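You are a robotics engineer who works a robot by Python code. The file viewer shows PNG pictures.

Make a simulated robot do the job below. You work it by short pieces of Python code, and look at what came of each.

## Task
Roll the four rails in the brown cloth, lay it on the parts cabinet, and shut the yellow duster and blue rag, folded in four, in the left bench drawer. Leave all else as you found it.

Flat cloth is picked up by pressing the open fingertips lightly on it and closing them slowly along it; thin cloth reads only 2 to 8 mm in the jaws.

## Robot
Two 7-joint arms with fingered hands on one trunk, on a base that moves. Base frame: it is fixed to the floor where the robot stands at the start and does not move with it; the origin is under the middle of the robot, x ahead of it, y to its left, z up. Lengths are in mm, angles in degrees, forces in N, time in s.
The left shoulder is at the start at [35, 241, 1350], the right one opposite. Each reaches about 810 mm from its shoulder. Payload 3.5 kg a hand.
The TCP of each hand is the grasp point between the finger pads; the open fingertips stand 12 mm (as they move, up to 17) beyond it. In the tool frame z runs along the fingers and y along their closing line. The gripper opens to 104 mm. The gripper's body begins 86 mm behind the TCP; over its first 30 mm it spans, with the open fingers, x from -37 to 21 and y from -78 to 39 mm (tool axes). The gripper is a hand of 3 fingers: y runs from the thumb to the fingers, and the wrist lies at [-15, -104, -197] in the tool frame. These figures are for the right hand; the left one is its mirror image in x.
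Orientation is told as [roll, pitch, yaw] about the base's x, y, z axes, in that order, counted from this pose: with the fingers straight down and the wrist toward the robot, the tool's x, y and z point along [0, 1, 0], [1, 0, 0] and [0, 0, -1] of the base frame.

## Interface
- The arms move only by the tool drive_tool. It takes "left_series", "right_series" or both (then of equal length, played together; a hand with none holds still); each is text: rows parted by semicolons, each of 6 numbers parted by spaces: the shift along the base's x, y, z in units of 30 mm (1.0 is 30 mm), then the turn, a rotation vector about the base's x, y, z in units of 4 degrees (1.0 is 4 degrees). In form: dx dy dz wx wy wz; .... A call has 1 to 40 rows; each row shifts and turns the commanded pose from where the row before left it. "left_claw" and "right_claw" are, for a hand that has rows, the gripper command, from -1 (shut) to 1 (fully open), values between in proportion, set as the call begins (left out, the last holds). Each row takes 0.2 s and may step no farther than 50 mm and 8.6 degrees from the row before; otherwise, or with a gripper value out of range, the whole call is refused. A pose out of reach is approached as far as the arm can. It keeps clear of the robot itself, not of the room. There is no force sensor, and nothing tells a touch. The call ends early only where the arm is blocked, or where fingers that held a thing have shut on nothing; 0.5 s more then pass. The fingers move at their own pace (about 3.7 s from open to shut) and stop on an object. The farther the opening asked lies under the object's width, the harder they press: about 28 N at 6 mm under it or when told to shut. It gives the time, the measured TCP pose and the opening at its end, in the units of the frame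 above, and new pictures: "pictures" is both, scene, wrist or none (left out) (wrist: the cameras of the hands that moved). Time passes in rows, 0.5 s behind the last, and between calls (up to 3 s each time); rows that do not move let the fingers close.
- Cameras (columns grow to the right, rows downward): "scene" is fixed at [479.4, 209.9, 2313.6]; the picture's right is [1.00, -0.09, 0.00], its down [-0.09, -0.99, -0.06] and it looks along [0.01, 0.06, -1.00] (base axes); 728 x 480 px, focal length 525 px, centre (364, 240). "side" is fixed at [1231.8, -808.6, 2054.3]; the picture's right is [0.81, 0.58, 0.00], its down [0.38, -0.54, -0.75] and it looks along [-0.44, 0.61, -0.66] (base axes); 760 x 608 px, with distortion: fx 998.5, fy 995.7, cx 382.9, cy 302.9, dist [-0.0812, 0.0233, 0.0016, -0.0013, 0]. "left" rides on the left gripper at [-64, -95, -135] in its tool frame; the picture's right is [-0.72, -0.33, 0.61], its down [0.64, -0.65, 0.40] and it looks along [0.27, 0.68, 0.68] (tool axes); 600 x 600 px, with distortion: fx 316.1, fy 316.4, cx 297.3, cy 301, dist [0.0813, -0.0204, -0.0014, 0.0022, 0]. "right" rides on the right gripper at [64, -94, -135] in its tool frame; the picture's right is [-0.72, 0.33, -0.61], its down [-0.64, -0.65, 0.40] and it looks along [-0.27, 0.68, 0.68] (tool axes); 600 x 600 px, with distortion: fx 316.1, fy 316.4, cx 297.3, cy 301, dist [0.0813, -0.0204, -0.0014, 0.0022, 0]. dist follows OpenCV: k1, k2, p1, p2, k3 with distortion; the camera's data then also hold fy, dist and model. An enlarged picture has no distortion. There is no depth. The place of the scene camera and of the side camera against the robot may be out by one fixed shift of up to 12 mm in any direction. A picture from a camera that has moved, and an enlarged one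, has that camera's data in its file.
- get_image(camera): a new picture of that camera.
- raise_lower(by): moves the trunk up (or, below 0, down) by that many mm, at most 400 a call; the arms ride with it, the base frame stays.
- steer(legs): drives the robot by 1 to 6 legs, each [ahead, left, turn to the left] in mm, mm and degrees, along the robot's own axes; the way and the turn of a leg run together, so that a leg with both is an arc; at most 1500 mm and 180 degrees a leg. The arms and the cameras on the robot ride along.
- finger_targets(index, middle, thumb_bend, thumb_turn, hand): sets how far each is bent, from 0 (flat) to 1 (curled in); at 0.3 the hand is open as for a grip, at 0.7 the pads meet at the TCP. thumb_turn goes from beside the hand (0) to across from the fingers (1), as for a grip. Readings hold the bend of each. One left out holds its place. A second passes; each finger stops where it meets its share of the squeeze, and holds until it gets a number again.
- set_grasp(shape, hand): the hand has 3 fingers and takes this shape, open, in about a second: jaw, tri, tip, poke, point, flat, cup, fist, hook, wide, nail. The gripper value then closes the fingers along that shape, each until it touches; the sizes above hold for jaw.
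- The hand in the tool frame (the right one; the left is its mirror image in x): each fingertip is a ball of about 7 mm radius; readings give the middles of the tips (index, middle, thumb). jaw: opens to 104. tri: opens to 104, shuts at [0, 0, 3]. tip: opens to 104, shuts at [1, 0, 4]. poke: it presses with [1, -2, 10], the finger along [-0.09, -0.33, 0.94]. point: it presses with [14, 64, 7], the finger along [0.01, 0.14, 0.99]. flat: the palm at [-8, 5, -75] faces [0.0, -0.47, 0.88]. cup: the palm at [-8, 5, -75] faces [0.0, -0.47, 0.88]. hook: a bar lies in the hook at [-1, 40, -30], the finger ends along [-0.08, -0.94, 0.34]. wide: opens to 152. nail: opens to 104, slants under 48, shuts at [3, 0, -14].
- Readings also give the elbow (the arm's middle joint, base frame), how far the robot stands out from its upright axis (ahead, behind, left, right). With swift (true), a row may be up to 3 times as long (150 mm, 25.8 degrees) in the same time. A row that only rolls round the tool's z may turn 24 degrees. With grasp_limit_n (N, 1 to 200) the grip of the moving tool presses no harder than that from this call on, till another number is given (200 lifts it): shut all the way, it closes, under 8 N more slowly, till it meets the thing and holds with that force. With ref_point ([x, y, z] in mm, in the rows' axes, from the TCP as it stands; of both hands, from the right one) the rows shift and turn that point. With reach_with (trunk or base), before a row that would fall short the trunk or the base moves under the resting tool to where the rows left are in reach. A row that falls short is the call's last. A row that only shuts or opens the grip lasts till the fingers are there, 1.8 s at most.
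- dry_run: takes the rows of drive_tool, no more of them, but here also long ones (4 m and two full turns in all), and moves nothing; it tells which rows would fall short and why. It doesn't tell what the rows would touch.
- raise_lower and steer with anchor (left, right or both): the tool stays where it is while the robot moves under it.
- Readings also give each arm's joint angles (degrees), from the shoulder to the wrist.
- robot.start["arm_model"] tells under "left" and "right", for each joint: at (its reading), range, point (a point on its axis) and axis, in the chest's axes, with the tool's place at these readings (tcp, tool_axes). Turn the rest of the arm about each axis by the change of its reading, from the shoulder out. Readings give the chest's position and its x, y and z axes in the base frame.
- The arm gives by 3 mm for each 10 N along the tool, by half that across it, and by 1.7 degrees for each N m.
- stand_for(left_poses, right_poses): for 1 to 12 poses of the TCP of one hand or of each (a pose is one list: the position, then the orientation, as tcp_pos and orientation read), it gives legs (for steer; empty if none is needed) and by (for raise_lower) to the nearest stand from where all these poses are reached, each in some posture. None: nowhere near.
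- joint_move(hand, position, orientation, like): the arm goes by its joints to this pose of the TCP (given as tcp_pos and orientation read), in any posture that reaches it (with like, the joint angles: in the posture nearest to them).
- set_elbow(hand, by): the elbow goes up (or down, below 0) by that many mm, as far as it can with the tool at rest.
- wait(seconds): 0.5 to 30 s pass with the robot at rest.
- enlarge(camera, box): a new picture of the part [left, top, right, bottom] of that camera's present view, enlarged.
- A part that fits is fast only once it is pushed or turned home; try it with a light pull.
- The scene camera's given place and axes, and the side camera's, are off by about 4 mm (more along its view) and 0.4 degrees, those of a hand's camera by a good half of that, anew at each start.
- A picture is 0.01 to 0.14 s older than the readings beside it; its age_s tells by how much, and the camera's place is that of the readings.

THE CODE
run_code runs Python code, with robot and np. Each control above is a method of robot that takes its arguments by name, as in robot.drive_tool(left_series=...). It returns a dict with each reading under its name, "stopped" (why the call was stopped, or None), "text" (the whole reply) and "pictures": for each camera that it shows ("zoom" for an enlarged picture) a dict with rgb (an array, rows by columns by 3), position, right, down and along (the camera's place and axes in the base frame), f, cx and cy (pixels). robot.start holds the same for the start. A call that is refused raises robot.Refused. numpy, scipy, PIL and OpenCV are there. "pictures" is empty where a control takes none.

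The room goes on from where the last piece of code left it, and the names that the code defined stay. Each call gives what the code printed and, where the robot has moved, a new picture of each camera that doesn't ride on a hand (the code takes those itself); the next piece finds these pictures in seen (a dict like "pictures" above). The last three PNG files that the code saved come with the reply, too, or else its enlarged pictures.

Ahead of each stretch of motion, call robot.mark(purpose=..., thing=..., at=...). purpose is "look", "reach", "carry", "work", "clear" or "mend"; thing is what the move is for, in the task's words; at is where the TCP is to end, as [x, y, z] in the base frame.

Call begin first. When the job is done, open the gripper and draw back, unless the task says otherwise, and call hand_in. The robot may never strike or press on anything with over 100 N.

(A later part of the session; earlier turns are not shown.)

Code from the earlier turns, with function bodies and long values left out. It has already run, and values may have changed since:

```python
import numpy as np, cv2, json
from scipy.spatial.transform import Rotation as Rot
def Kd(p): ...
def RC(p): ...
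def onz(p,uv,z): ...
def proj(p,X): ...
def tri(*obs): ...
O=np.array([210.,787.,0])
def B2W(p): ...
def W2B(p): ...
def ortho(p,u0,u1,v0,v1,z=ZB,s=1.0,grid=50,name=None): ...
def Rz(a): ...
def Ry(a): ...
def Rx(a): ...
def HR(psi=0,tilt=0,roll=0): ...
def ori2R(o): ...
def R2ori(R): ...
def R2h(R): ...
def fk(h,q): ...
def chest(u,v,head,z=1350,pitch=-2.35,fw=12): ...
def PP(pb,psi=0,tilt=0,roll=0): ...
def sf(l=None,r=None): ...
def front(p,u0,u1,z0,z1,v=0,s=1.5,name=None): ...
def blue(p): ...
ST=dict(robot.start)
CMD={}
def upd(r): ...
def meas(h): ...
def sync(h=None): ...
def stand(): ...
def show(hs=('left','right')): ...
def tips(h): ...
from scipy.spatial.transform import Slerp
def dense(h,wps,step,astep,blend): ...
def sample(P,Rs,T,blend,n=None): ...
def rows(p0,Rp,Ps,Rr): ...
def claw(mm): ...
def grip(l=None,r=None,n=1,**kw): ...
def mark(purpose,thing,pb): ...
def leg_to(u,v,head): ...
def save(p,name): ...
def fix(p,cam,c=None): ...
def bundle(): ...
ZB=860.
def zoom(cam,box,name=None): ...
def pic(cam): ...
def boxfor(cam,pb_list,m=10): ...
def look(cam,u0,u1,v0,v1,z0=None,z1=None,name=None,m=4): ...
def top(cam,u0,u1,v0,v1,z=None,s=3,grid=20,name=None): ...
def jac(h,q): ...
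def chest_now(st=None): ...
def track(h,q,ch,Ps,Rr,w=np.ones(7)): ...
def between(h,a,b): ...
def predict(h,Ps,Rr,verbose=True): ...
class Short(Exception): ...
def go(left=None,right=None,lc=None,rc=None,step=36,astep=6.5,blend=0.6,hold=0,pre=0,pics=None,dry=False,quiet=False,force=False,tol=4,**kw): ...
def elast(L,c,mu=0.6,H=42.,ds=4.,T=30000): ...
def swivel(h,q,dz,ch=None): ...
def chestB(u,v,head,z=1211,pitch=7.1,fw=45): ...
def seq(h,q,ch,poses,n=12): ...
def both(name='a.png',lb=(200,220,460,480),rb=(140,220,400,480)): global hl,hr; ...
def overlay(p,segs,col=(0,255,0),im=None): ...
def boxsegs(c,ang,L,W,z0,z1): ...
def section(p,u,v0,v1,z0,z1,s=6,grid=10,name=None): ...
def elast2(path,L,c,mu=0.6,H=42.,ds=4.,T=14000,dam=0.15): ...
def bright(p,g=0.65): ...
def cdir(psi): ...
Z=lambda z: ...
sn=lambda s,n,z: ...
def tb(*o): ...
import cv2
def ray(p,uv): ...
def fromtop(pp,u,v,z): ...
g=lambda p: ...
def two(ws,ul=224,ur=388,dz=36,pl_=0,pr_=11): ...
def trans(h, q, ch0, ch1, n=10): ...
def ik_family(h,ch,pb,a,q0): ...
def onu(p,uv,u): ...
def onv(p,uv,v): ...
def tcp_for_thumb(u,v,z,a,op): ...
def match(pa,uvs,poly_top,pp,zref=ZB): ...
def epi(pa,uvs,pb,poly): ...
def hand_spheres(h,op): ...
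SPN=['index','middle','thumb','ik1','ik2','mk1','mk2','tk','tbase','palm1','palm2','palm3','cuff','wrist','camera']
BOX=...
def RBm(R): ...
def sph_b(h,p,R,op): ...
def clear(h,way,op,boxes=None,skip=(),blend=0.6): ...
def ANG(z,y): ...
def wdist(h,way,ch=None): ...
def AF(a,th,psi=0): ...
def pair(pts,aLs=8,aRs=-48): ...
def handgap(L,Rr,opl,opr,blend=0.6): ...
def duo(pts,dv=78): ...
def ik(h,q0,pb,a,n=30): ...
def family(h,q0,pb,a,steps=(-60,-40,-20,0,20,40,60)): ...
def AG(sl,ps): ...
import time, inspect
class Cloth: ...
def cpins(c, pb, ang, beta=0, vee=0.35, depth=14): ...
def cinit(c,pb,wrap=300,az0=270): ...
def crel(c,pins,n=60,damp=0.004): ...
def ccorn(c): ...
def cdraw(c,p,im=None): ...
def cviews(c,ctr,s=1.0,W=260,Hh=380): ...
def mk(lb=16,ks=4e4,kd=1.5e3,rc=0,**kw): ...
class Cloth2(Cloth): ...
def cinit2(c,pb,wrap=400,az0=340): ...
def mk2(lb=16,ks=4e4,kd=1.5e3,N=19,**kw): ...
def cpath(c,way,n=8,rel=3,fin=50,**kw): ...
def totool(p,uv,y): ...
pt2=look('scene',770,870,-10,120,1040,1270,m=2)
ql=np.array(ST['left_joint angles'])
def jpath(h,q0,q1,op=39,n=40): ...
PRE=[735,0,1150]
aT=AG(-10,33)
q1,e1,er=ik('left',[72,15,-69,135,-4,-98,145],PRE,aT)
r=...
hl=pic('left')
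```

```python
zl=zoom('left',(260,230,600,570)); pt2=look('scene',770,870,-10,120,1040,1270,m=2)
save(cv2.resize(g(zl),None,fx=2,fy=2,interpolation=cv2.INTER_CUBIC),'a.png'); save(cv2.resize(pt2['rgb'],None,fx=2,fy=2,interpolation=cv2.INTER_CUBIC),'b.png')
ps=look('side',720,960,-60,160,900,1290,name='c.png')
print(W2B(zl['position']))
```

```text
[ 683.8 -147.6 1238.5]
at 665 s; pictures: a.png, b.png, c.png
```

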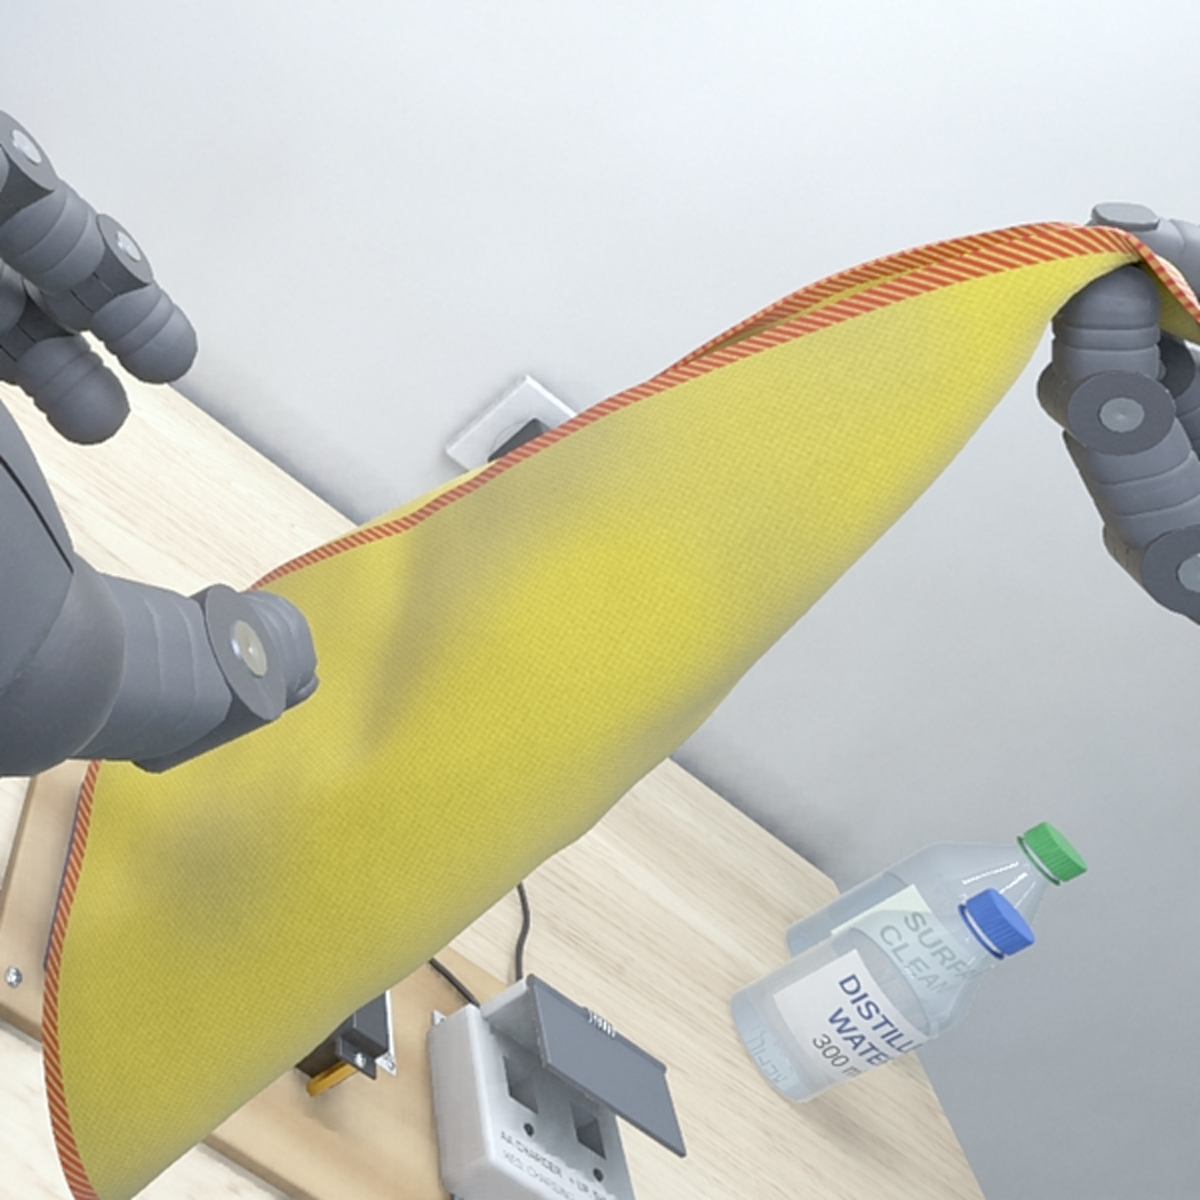

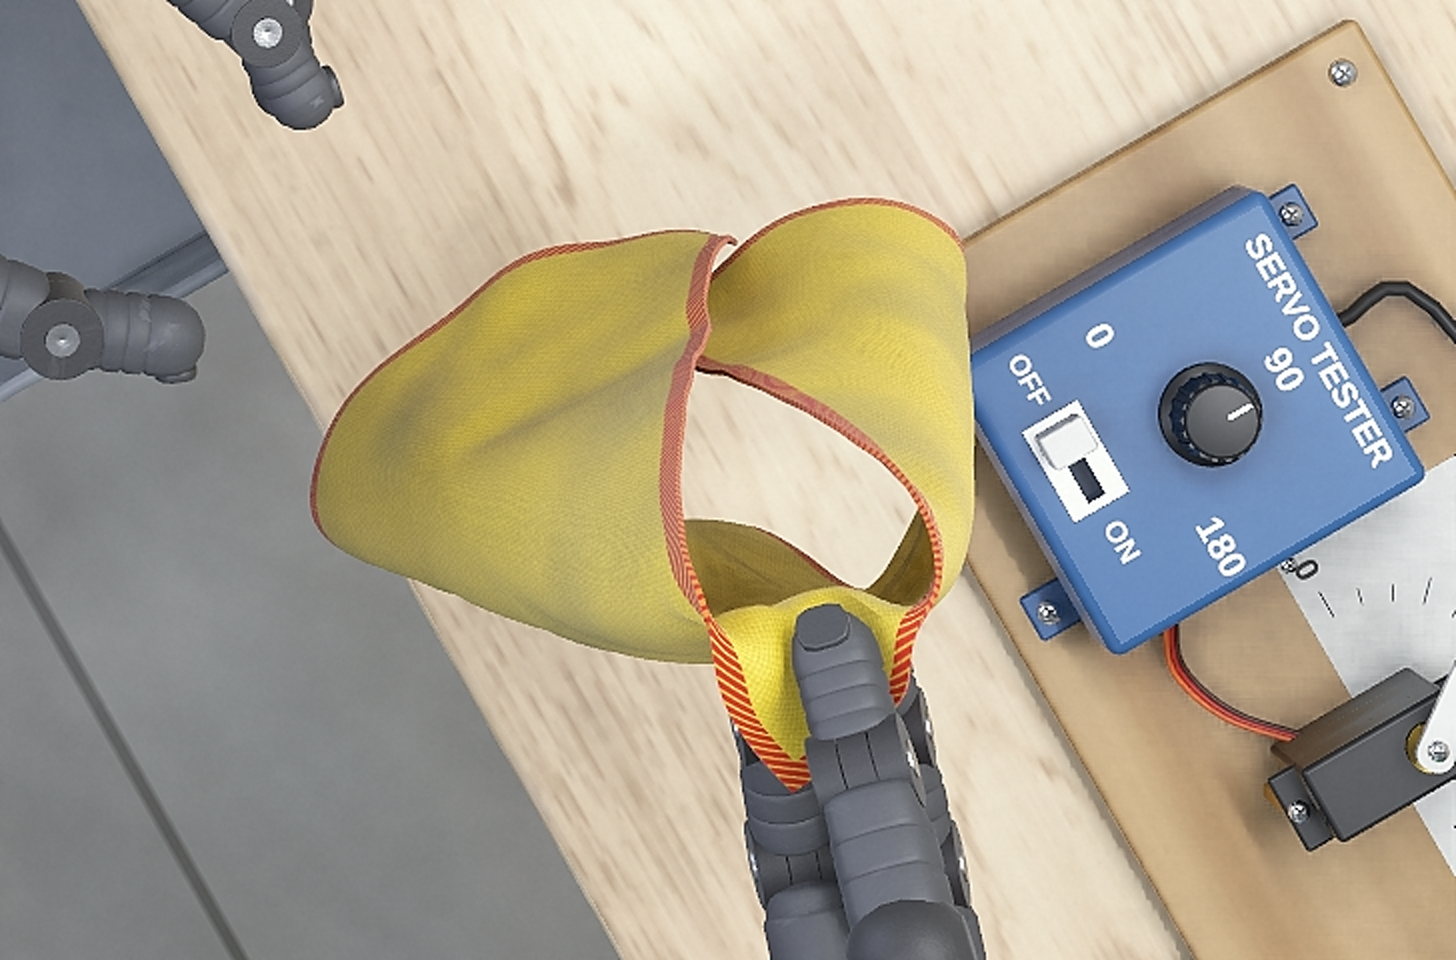

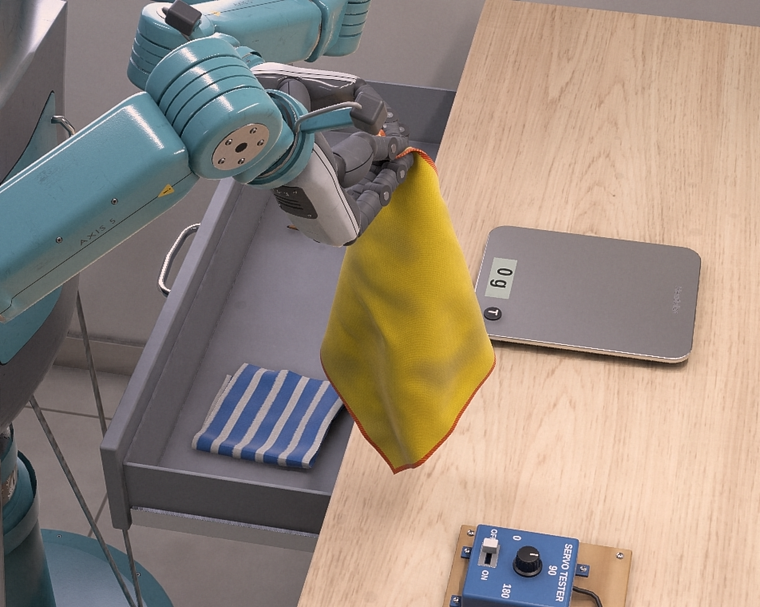

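```python
def curve3(pa,pts,pb_,poly,z0=1000,z1=1275,sc=2):
    poly=np.array(poly,float)/sc; t=np.linspace(0,len(poly)-1,600); pl=np.stack([np.interp(t,np.arange(len(poly)),poly[:,k]) for k in range(2)],1); out=[]
    for uv in pts:
        zs=np.arange(z0,z1,0.5); X=np.array([onz(pa,np.array(uv)/sc,z+O[2]) for z in zs]); q=proj(pb_,X); d=np.linalg.norm(q[:,None]-pl[None],axis=2).min(1); i=d.argmin()
        out.append(W2B(X[i])); print(uv,out[-1].round(1),round(d[i],1))
    return np.array(out)
Cl=[(1120,230),(1040,237),(950,258),(860,292),(770,333),(680,367),(580,415),(490,467),(410,517),(330,548),(255,583)]
Al=[(1080,224),(1030,223),(960,233),(880,254),(800,291),(730,332),(670,368)]
print('C'); Ce=curve3(pt2,[(705,615),(686,560),(681,490),(690,420),(698,372),(710,330),(707,300),(718,255)],zl,Cl)
print('A'); Ae=curve3(pt2,[(932,560),(920,510),(885,465),(840,430),(790,400),(740,377),(700,368)],zl,Al)
print(tips('left'), tips('right'))
```

```text
C
(705, 615) [ 831.4   38.5 1265.5] 4.9
(686, 560) [ 822.9   40.8 1256.5] 0.4
(681, 490) [ 815.4   47.2 1233.5] 0.4
(690, 420) [ 810.    56.4 1202.5] 0.3
(698, 372) [ 807.    63.7 1175.5] 0.3
(710, 330) [ 805.6   71.6 1144. ] 0.3
(707, 300) [ 802.8   75.1 1125.5] 0.2
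(718, 255) [ 799.5   83.3 1099.5] 0.2
A
(932, 560) [ 844.6   79.1 1257.5] 0.3
(920, 510) [ 838.2   82.6 1245. ] 0.3
(885, 465) [ 831.    82.4 1228. ] 0.2
(840, 430) [ 824.8   79.8 1207.5] 0.1
(790, 400) [ 816.9   75.1 1197.5] 6.4
(740, 377) [ 808.3   68.9 1198.5] 17.8
(700, 368) [ 802.9   63.1 1200. ] 22.7
[[ 724.4   25.9 1156.3]
 [ 722.5   24.1 1139.6]
 [ 752.   -21.5 1150.7]] [[ 852.9   63.2 1257.5]
 [ 845.5   46.4 1257.7]
 [ 849.6   56.7 1266.8]]
at 665 s; pictures: none, as the robot has not moved
```

```python
def bythumb(b,a,op,h='left'):
    return np.array(b,float)-RBm(HR(*a))@np.array([0,-(op/2+8),2.6])
OP=32
w1=[(bythumb([795,54,1210],AG(-10,5),OP),AG(-10,5),30),(bythumb([833,71,1210],AG(-10,2),OP),AG(-10,2),14)]
w2=[(bythumb(b,AG(-10,az),OP),AG(-10,az),st) for b,az,st in(([829,73,1175],8,16),([823,76,1140],13,16),([816,80,1105],17,16),([811,82,1082],18,12))]
print([w[0].round() for w in w1+w2])
go(left=w1+w2,dry=True)
handgap(w1+w2,[(CMD['right'][0],CMD['right'][1])],OP,0)
mark('reach','yellow duster: edge of the second corner',w1[-1][0])
r=go(left=w1,lc=claw(OP))
pt2=look('scene',770,870,-10,120,1040,1270,m=2); save(cv2.resize(pt2['rgb'],None,fx=1.5,fy=1.5,interpolation=cv2.INTER_CUBIC),'a.png')
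zl=zoom('left',(180,200,500,520)); save(g(zl),'b.png'); print(tips('left'))
```

```text
[array([ 790.,   78., 1210.]), array([ 830.,   95., 1210.]), array([ 823.,   96., 1175.]), array([ 815.,   99., 1140.]), array([ 807.,  102., 1105.]), array([ 801.,  104., 1082.])]
18 rows: ['every row is in reach']
left pred elbow end [ 386.2 -132.1 1031.1] leftmost [ 348.  -116.7 1107.7] lowest z 1031 q end [ 72.5  13.6 -69.6 101.7   1.9 -50.8 144. ] err 0.2
hand gap (37.9, 'thumb', 'index', 25)
left tcp [ 829.5   94.7 1211.2] ang [  2.1   0.1 -79.7] open 32.0 elbow [ 392.7 -104.5 1126. ] q [ 91.   12.2 -65.2  92.5  39.8 -40.4 122.4] err [-0.1 -0.2  0.7]
stand [ 672.7 -479.1    0.4] chest [ 673.4 -421.3 1161.9] t 667.2 stopped None
[[ 834.1  118.5 1216.1]
 [ 829.8  118.2 1199.4]
 [ 832.4   69.7 1210.3]]
at 668 s; pictures: scene, side, a.png, b.png
```

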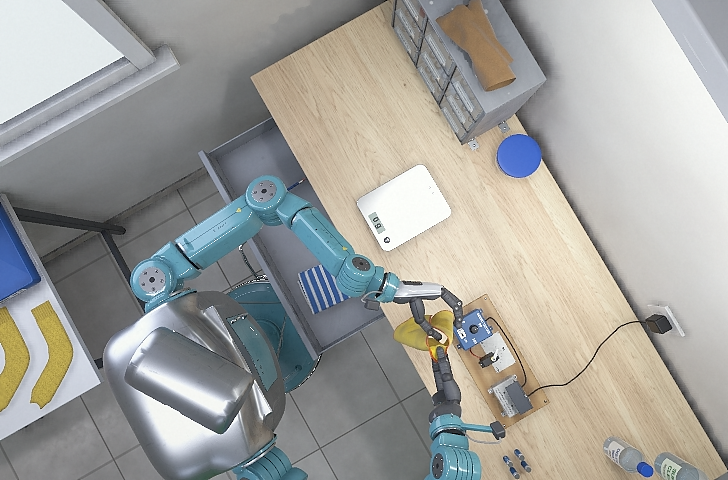

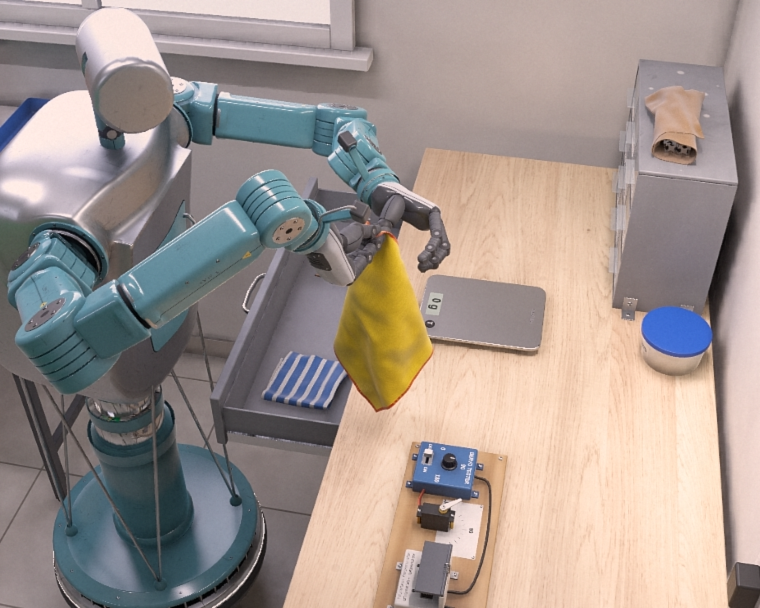

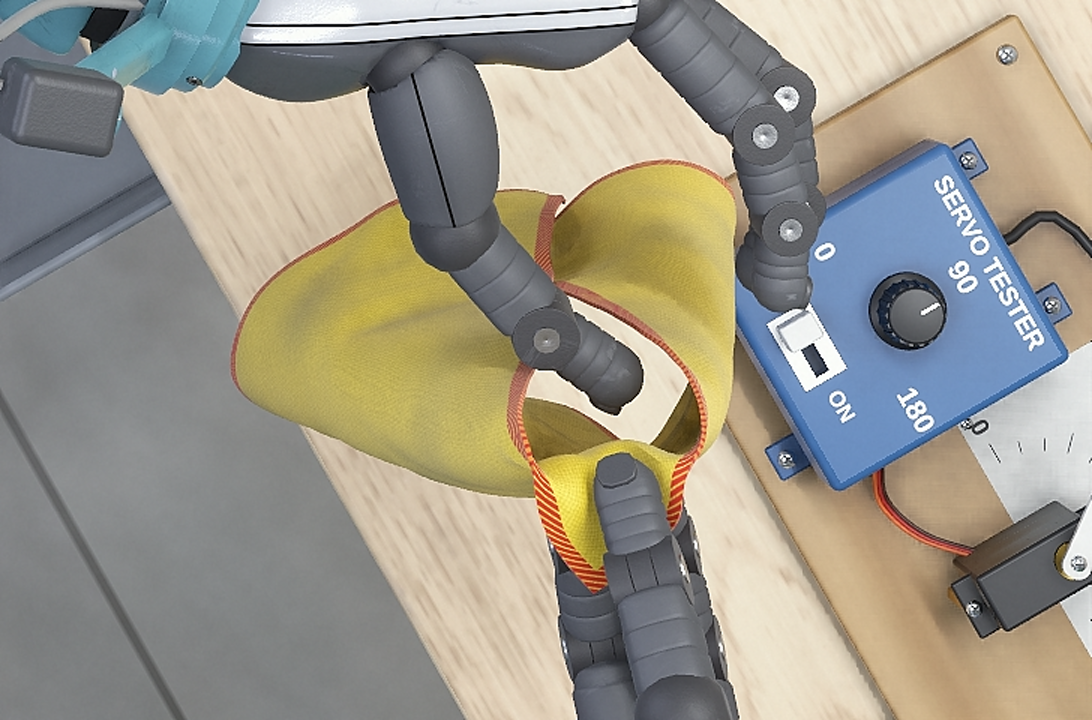

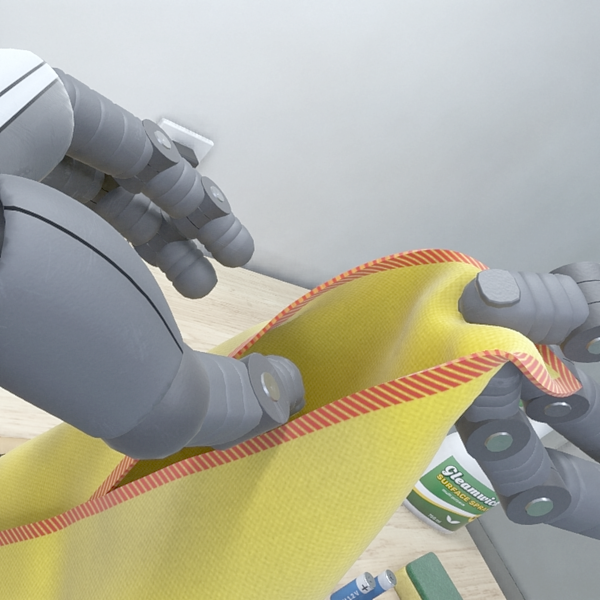

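```python
w2=[(bythumb(b,AG(-10,az),OP),AG(-10,az),st) for b,az,st in(([831,76,1178],5,16),([826,80,1145],9,16),([821,83,1118],12,14))]
mark('reach','yellow duster: trace the edge to the second corner',w2[-1][0])
r=go(left=w2)
def lk():
    global pt2,zl
    pt2=look('scene',760,870,-10,130,1040,1270,m=2); save(cv2.resize(pt2['rgb'],None,fx=1.5,fy=1.5,interpolation=cv2.INTER_CUBIC),'a.png')
    zl=zoom('left',(150,200,470,520)); save(g(zl),'b.png'); print(tips('left'))
lk()
```

```text
left tcp [ 813.3  105.8 1118.2] ang [ 12.   -0.1 -79.9] open 32.0 elbow [ 392.6 -124.2 1048. ] q [ 75.5  12.3 -65.2  98.6  13.8 -45.9 133.9] err [-0.2 -0.2 -0.3]
stand [ 672.7 -479.1    0.4] chest [ 673.5 -421.4 1162.2] t 669.7 stopped None
[[ 813.7  130.  1123.1]
 [ 809.6  129.  1106.4]
 [ 820.5   81.7 1117.4]]
at 670 s; pictures: scene, side, a.png, b.png
```

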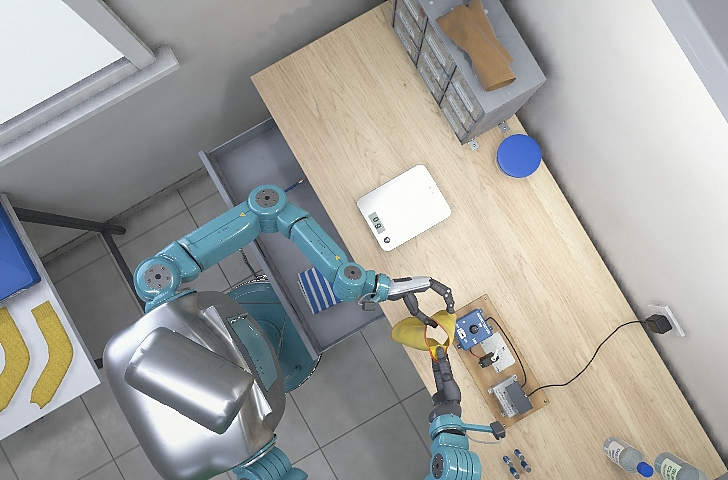

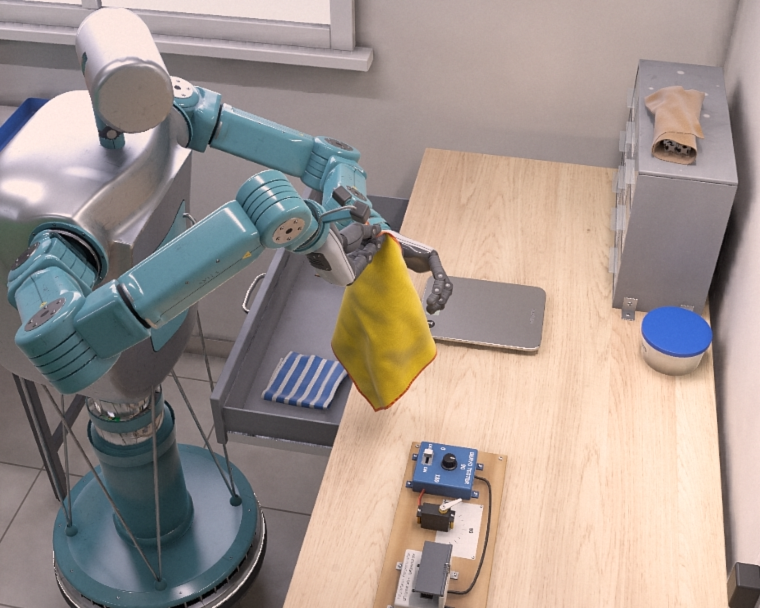

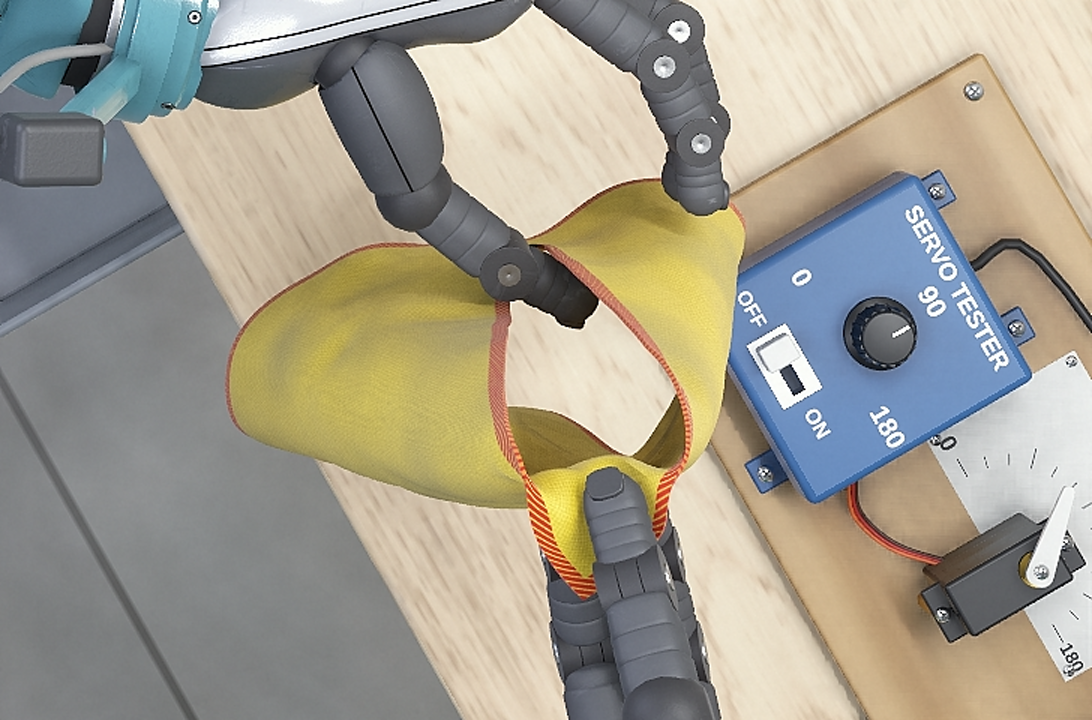

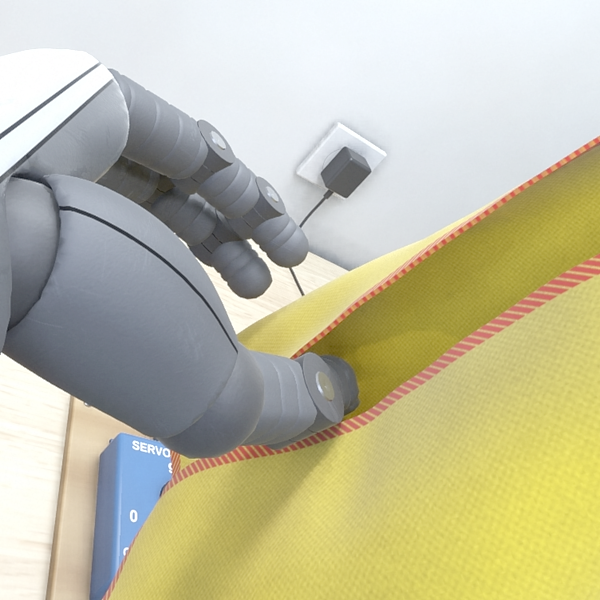

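```python
w2=[(bythumb(b,AG(-10,az),OP),AG(-10,az),st) for b,az,st in(([815,85,1095],14,12),([806,88,1070],16,10))]
mark('reach','yellow duster: trace the edge to the second corner',w2[-1][0])
r=go(left=w2)
lk()
ps=look('side',740,900,-20,160,1000,1150,name='c.png')
```

```text
left tcp [ 796.5  110.6 1070.2] ang [ 15.7  -0.  -79.9] open 32.0 elbow [ 384.4 -142.5 1013. ] q [ 68.   13.7 -65.4  99.5   4.  -45.3 137. ] err [-0.4  0.3 -0.3]
stand [ 672.7 -479.1    0.4] chest [ 673.4 -421.5 1162.6] t 672.1 stopped None
[[ 795.4  134.8 1075.1]
 [ 791.3  133.6 1058.4]
 [ 805.2   87.  1069.3]]
at 674 s; pictures: scene, side, a.png, b.png, c.png
```

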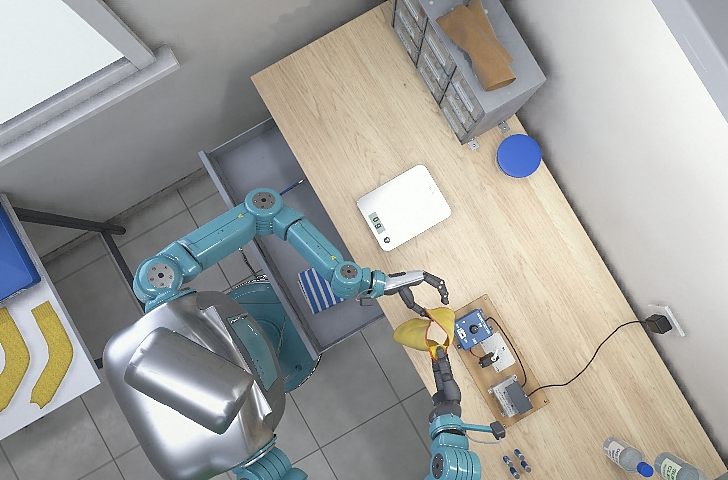

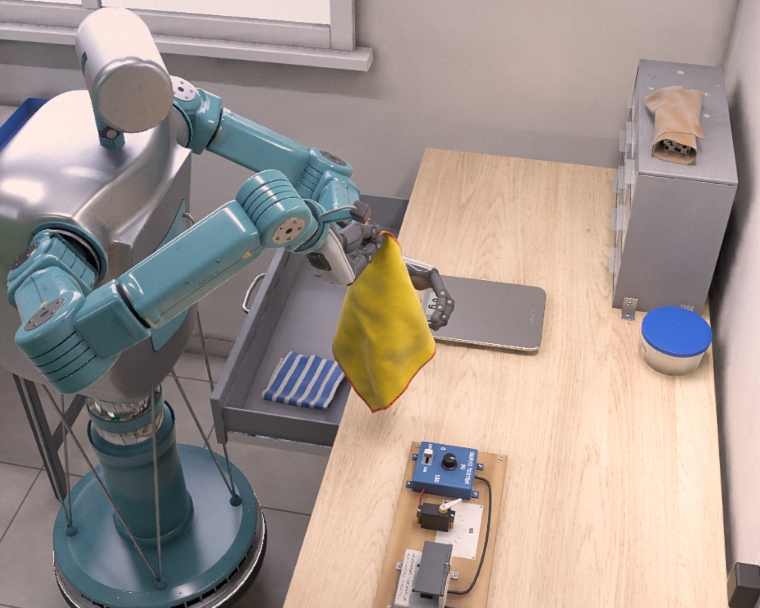

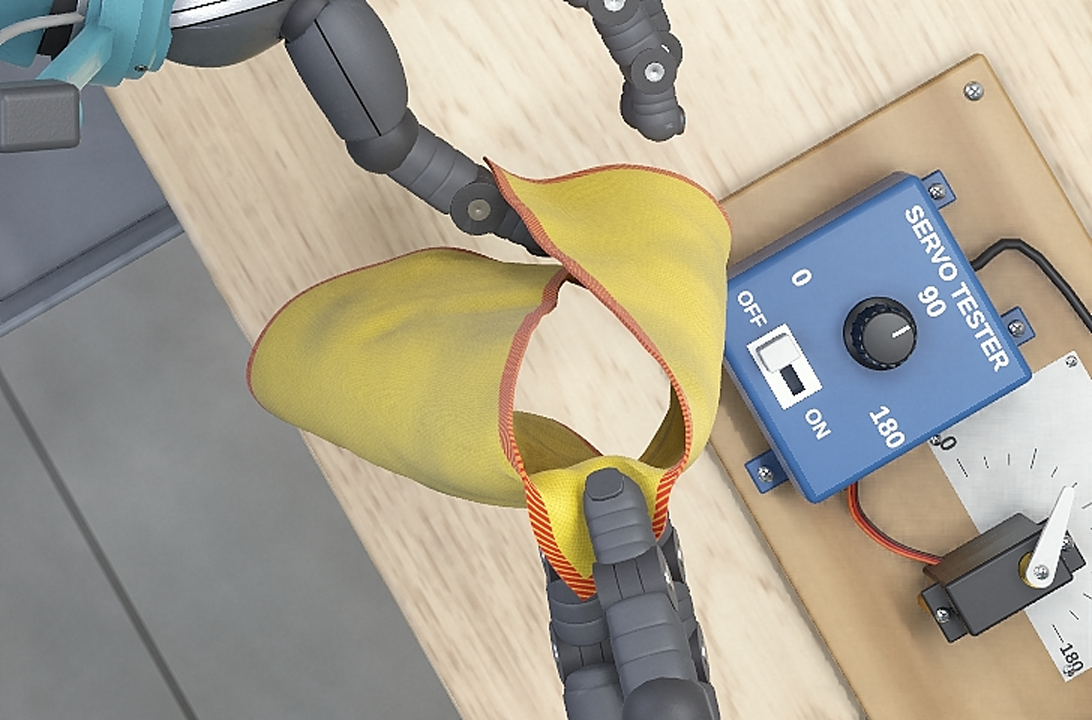

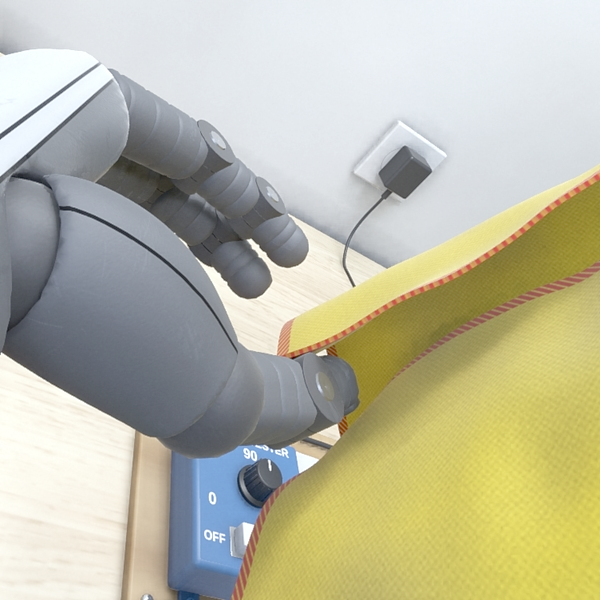

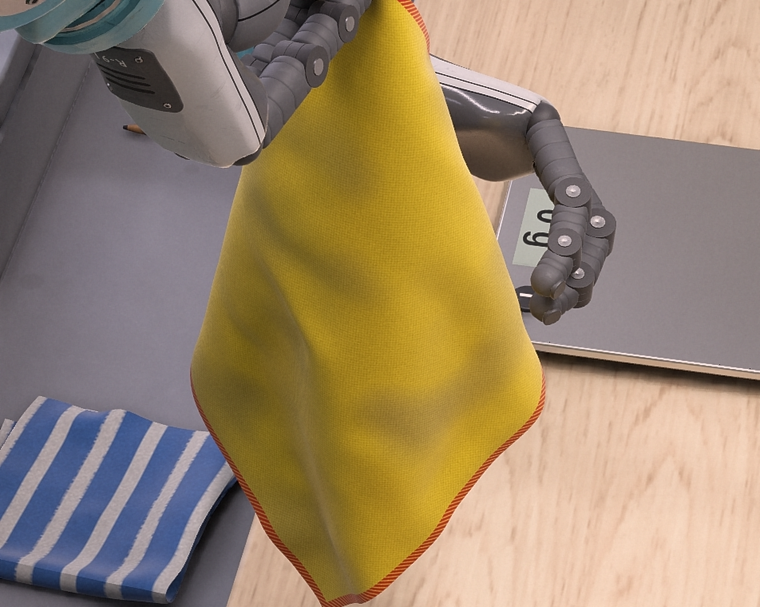

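```python
A=tb((pt2,(486/1.5,158/1.5)),(zl,(281,356)))+[0,0,ZB]; print('A',A, tri((pt2,(486/1.5,158/1.5)),(zl,(281,356))))
pL,RL=meas('left'); RbL=RBm(RL); print('tool',(A-pL)@RbL)
E=curve3(pt2,[(500,190),(520,218),(545,250),(575,277)],zl,[(283,358),(320,347),(360,324),(400,298),(450,277),(500,243),(550,210),(600,173)],sc=1) if False else None
poly=np.array([(283,358),(320,347),(360,324),(400,298),(450,277),(500,243),(550,210),(600,173)])*1.5
E=curve3(pt2,[(497,187),(517,217),(542,249),(572,278)],zl,poly,sc=1.5); print((E-pL)@RbL)
z2=zoom('left',(255,335,365,445)); save(g(z2),'a.png')
print(ST['left_fingertips'])
```

```text
A [ 780.8   81.6 1077.9] (array([ 605.1,  108.6, 1077.9]), [1.2, 1.2])
tool [ -3.5 -23.7 -24. ]
(497, 187) [ 787.8   80.3 1086. ] 0.2
(517, 217) [ 795.    79.4 1112. ] 0.3
(542, 249) [ 802.4   79.2 1141. ] 0.1
(572, 278) [ 811.8   81.7 1153.5] 17.1
[[-12.7 -26.8 -19.1]
 [-39.4 -29.6 -17.1]
 [-69.2 -31.8 -15.2]
 [-83.2 -32.   -7.9]]
[[-5.8, 23.6, 4.5], [11.4, 23.5, 3.3], [0.5, -25.1, 2.1]]
at 675 s; pictures: a.png
```

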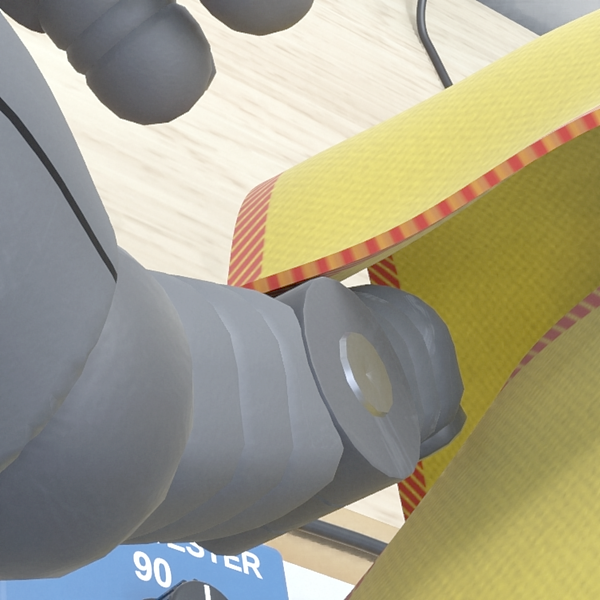

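```python
p=CMD['left'][0]+RbL@np.array([-12,-4,-1.5]); print(p)
mark('reach','yellow duster: second corner',p)
r=go(left=[(p,None,6)])
lk(); z2=zoom('left',(235,325,365,455)); save(g(z2),'c.png')
```

```text
[ 798.6  106.7 1082.5]
left tcp [ 798.1  106.4 1083.2] ang [ 15.7  -0.  -79.9] open 32.0 elbow [ 386.1 -138.8 1019. ] q [ 69.1  13.4 -64.9 100.9   5.4 -47.3 136.4] err [-0.5 -0.3  0.7]
stand [ 672.7 -479.1    0.4] chest [ 673.5 -421.6 1162.7] t 675.9 stopped None
[[ 797.   130.6 1088.1]
 [ 792.9  129.3 1071.4]
 [ 806.8   82.8 1082.3]]
at 676 s; pictures: scene, side, a.png, b.png, c.png
```

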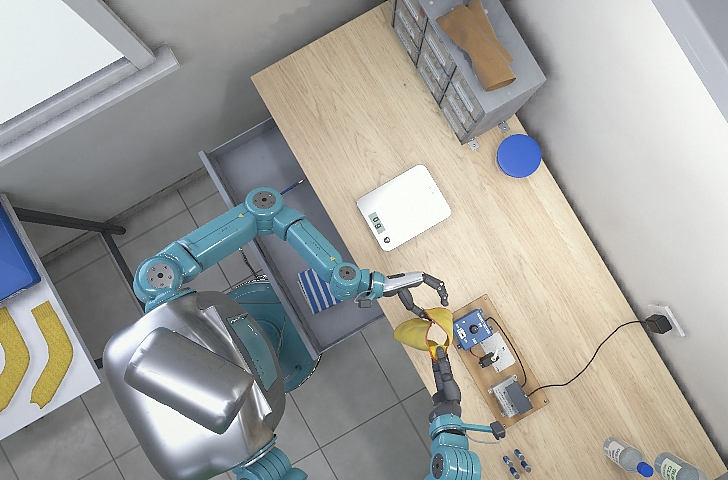

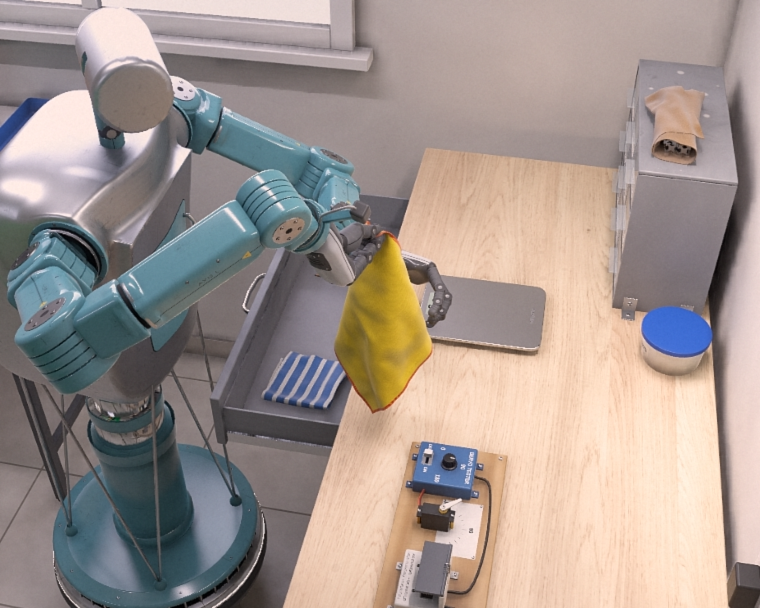

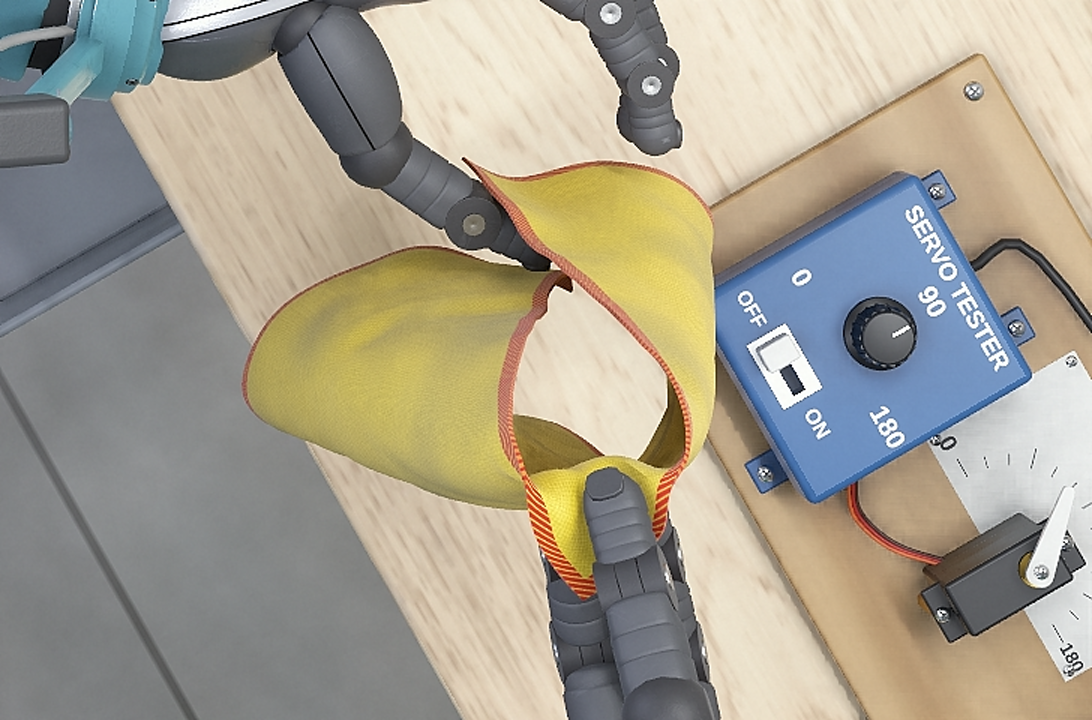

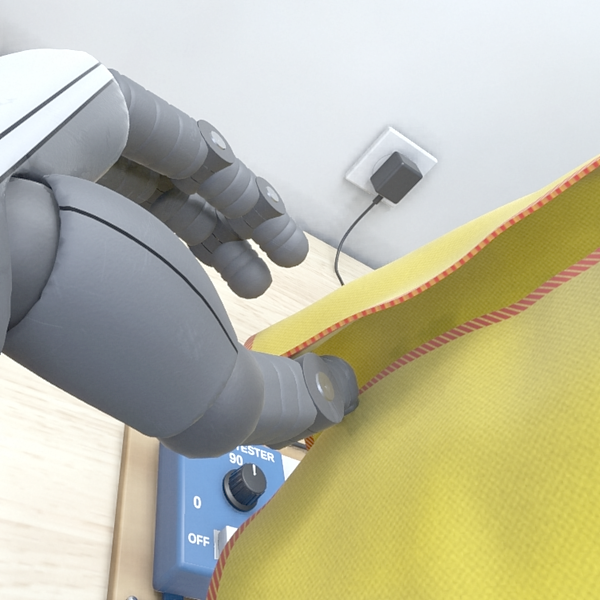

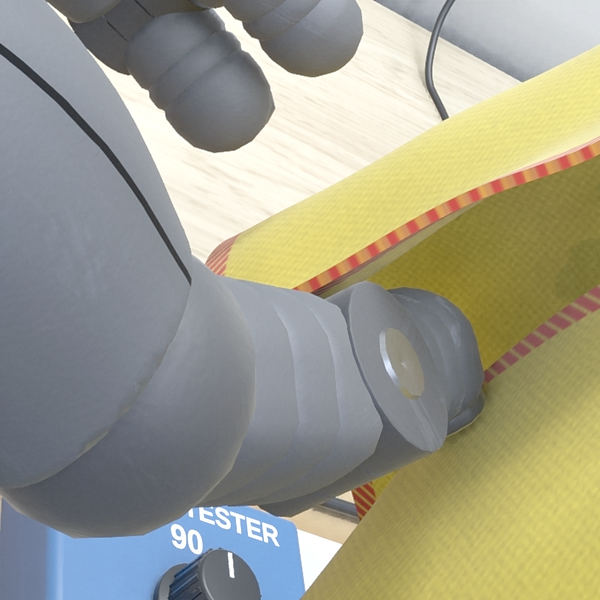

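```python
p=CMD['left'][0]+RbL@np.array([-2,-4,-6])
mark('reach','yellow duster: pinch the second corner',p)
r=go(left=[(p,None,2.5)],lc=-1,hold=3)
print(ST['left_opening'],ST['left_fingertips'])
lk(); z2=zoom('left',(220,290,360,430)); save(g(z2),'c.png')
```

```text
left tcp [ 794.3  101.2 1085.8] ang [ 15.7  -0.  -79.9] open 0.0 elbow [ 382.1 -140.3 1018. ] q [ 68.9  14.2 -64.6 102.7   5.7 -48.4 136.3] err [-0.  -0.2  0.3]
stand [ 672.7 -479.1    0.4] chest [ 673.4 -421.6 1162.7] t 679.3 stopped None
0.0 [[-6.9, 2.6, 3.8], [10.7, 0.5, 4.3], [0.0, -6.1, 3.3]]
[[ 798.4  105.  1091.9]
 [ 796.5  102.3 1074.5]
 [ 799.1   96.2 1085.2]]
at 680 s; pictures: scene, side, a.png, b.png, c.png
```

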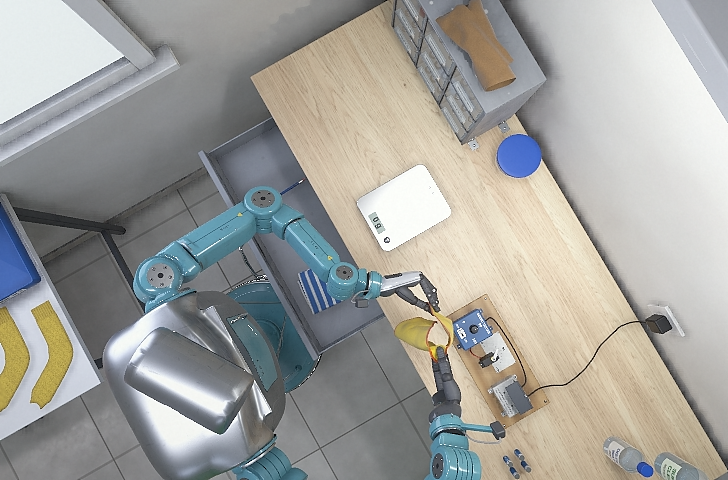

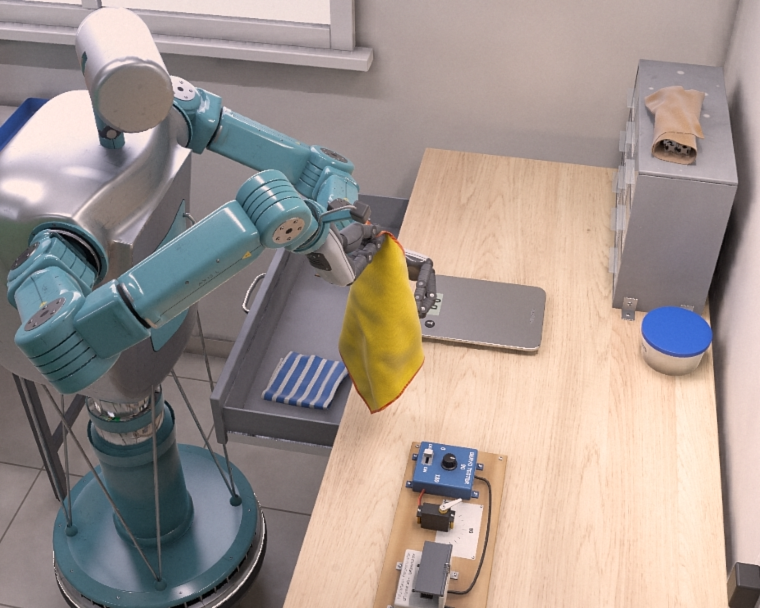

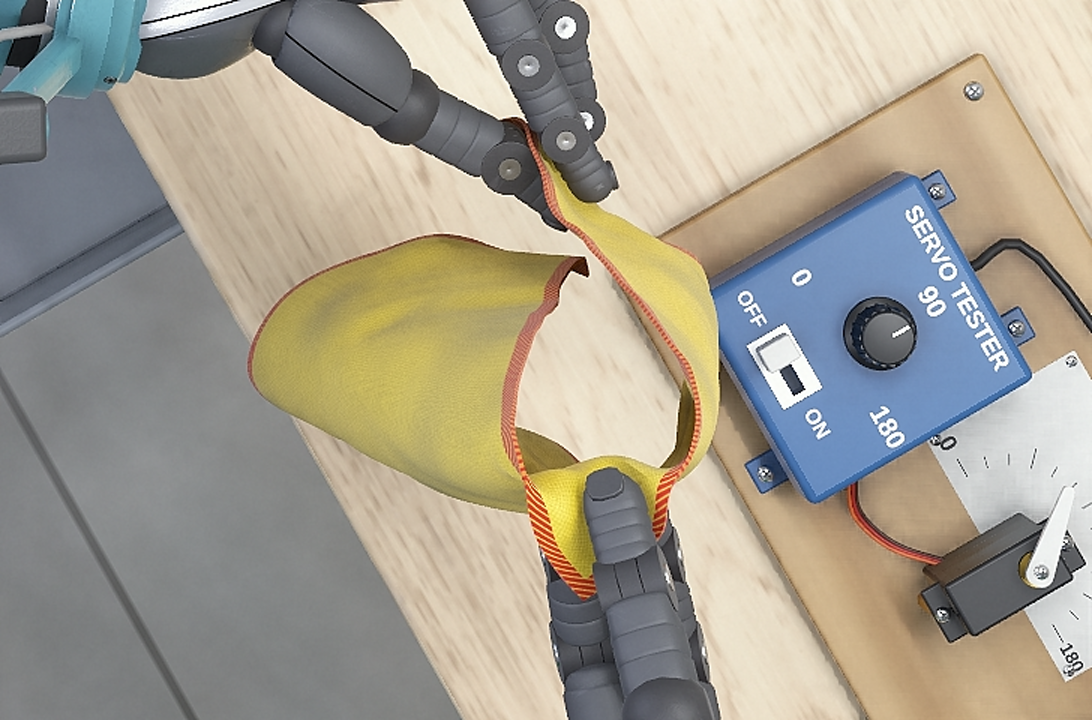

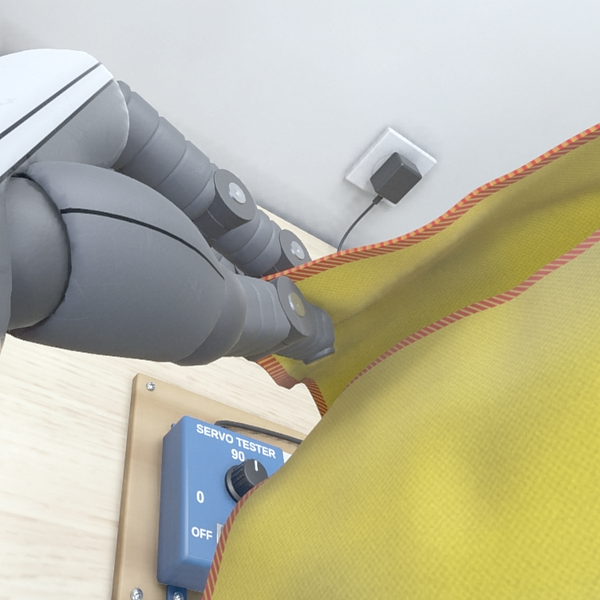

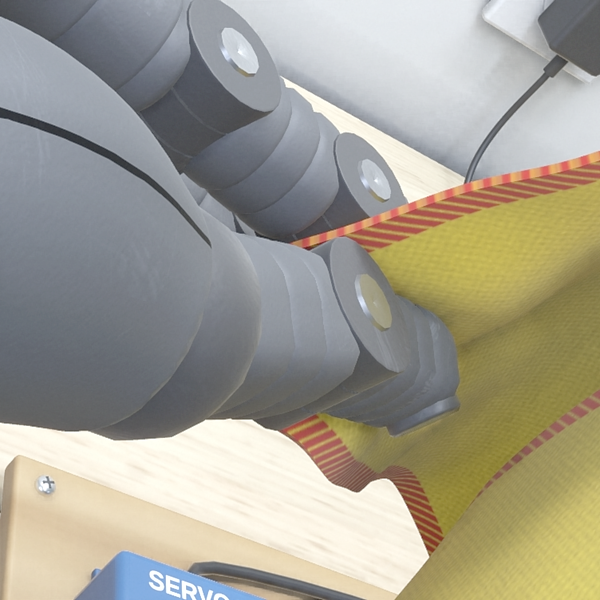

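```python
pl0,Rl0=CMD['left']; pr0,Rr0=CMD['right']
aL1=AF(8,20); aR1=AF(-40,20)
sl=Slerp([0,1],Rot.from_matrix([Rl0,HR(*aL1)])); 
sr=Slerp([0,.5,1],Rot.from_matrix([Rr0,HR(*AF(-28,-25,-45)),HR(*aR1)]))
v0=pl0-pr0; v1=np.array([-199.,0,0]); Lw=[];Rw=[]
for t in np.linspace(0,1,7)[1:]:
    om=np.arccos(v0@v1/np.linalg.norm(v0)/199); d=(np.sin((1-t)*om)*v0/np.linalg.norm(v0)+np.sin(t*om)*v1/199)/np.sin(om)*(np.linalg.norm(v0)*(1-t)+199*t)
    pr=pr0*(1-t)+np.array([858,45,1150])*t
    Lw.append((pr+d,sl(t).as_matrix())); Rw.append((pr,sr(t).as_matrix())); print(pr.round(),(pr+d).round())
go(left=Lw,right=Rw,dry=True); handgap(Lw,Rw,0,0); wdist('left',Lw); wdist('right',Rw)
Pl,_=sample(*dense('left',Lw,36,6.5,.6),.6,30); Pr,_=sample(*dense('right',Rw,36,6.5,.6),.6,30); print(np.linalg.norm(Pl-Pr,axis=1).round())
```

```text
[ 853.   53. 1243.] [ 758.   96. 1081.]
[ 854.   52. 1225.] [ 725.   88. 1085.]
[ 855.   50. 1206.] [ 698.   79. 1094.]
[ 856.   48. 1187.] [ 677.   69. 1110.]
[ 857.   47. 1169.] [ 664.   57. 1129.]
[ 858.   45. 1150.] [ 659.   45. 1150.]
22 rows: ['every row is in reach']
left pred elbow end [ 343.7 -123.6 1234.2] leftmost [ 309.1 -127.  1148.7] lowest z 1019 q end [113.1  22.  -77.1 113.9  51.6 -93.5  88.2] err 0.2
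right pred elbow end [1194.  -295.7 1207.3] leftmost [1108.7 -223.  1309. ] lowest z 1207 q end [ 127.8   73.3 -103.5  124.4   73.2  -33.4   74. ] err 0.2
hand gap (137.8, 'camera', 'camera', 52)
wrist-shoulder 353 39 407
wrist-shoulder 323 59 459
[191. 190. 189. 189. 189. 190. 190. 191. 191. 192. 192. 193. 193. 194. 194. 195. 195. 195. 196. 196. 196. 196. 197. 197. 197. 197. 198. 198. 199. 199.]
at 680 s; pictures: scene, side
```

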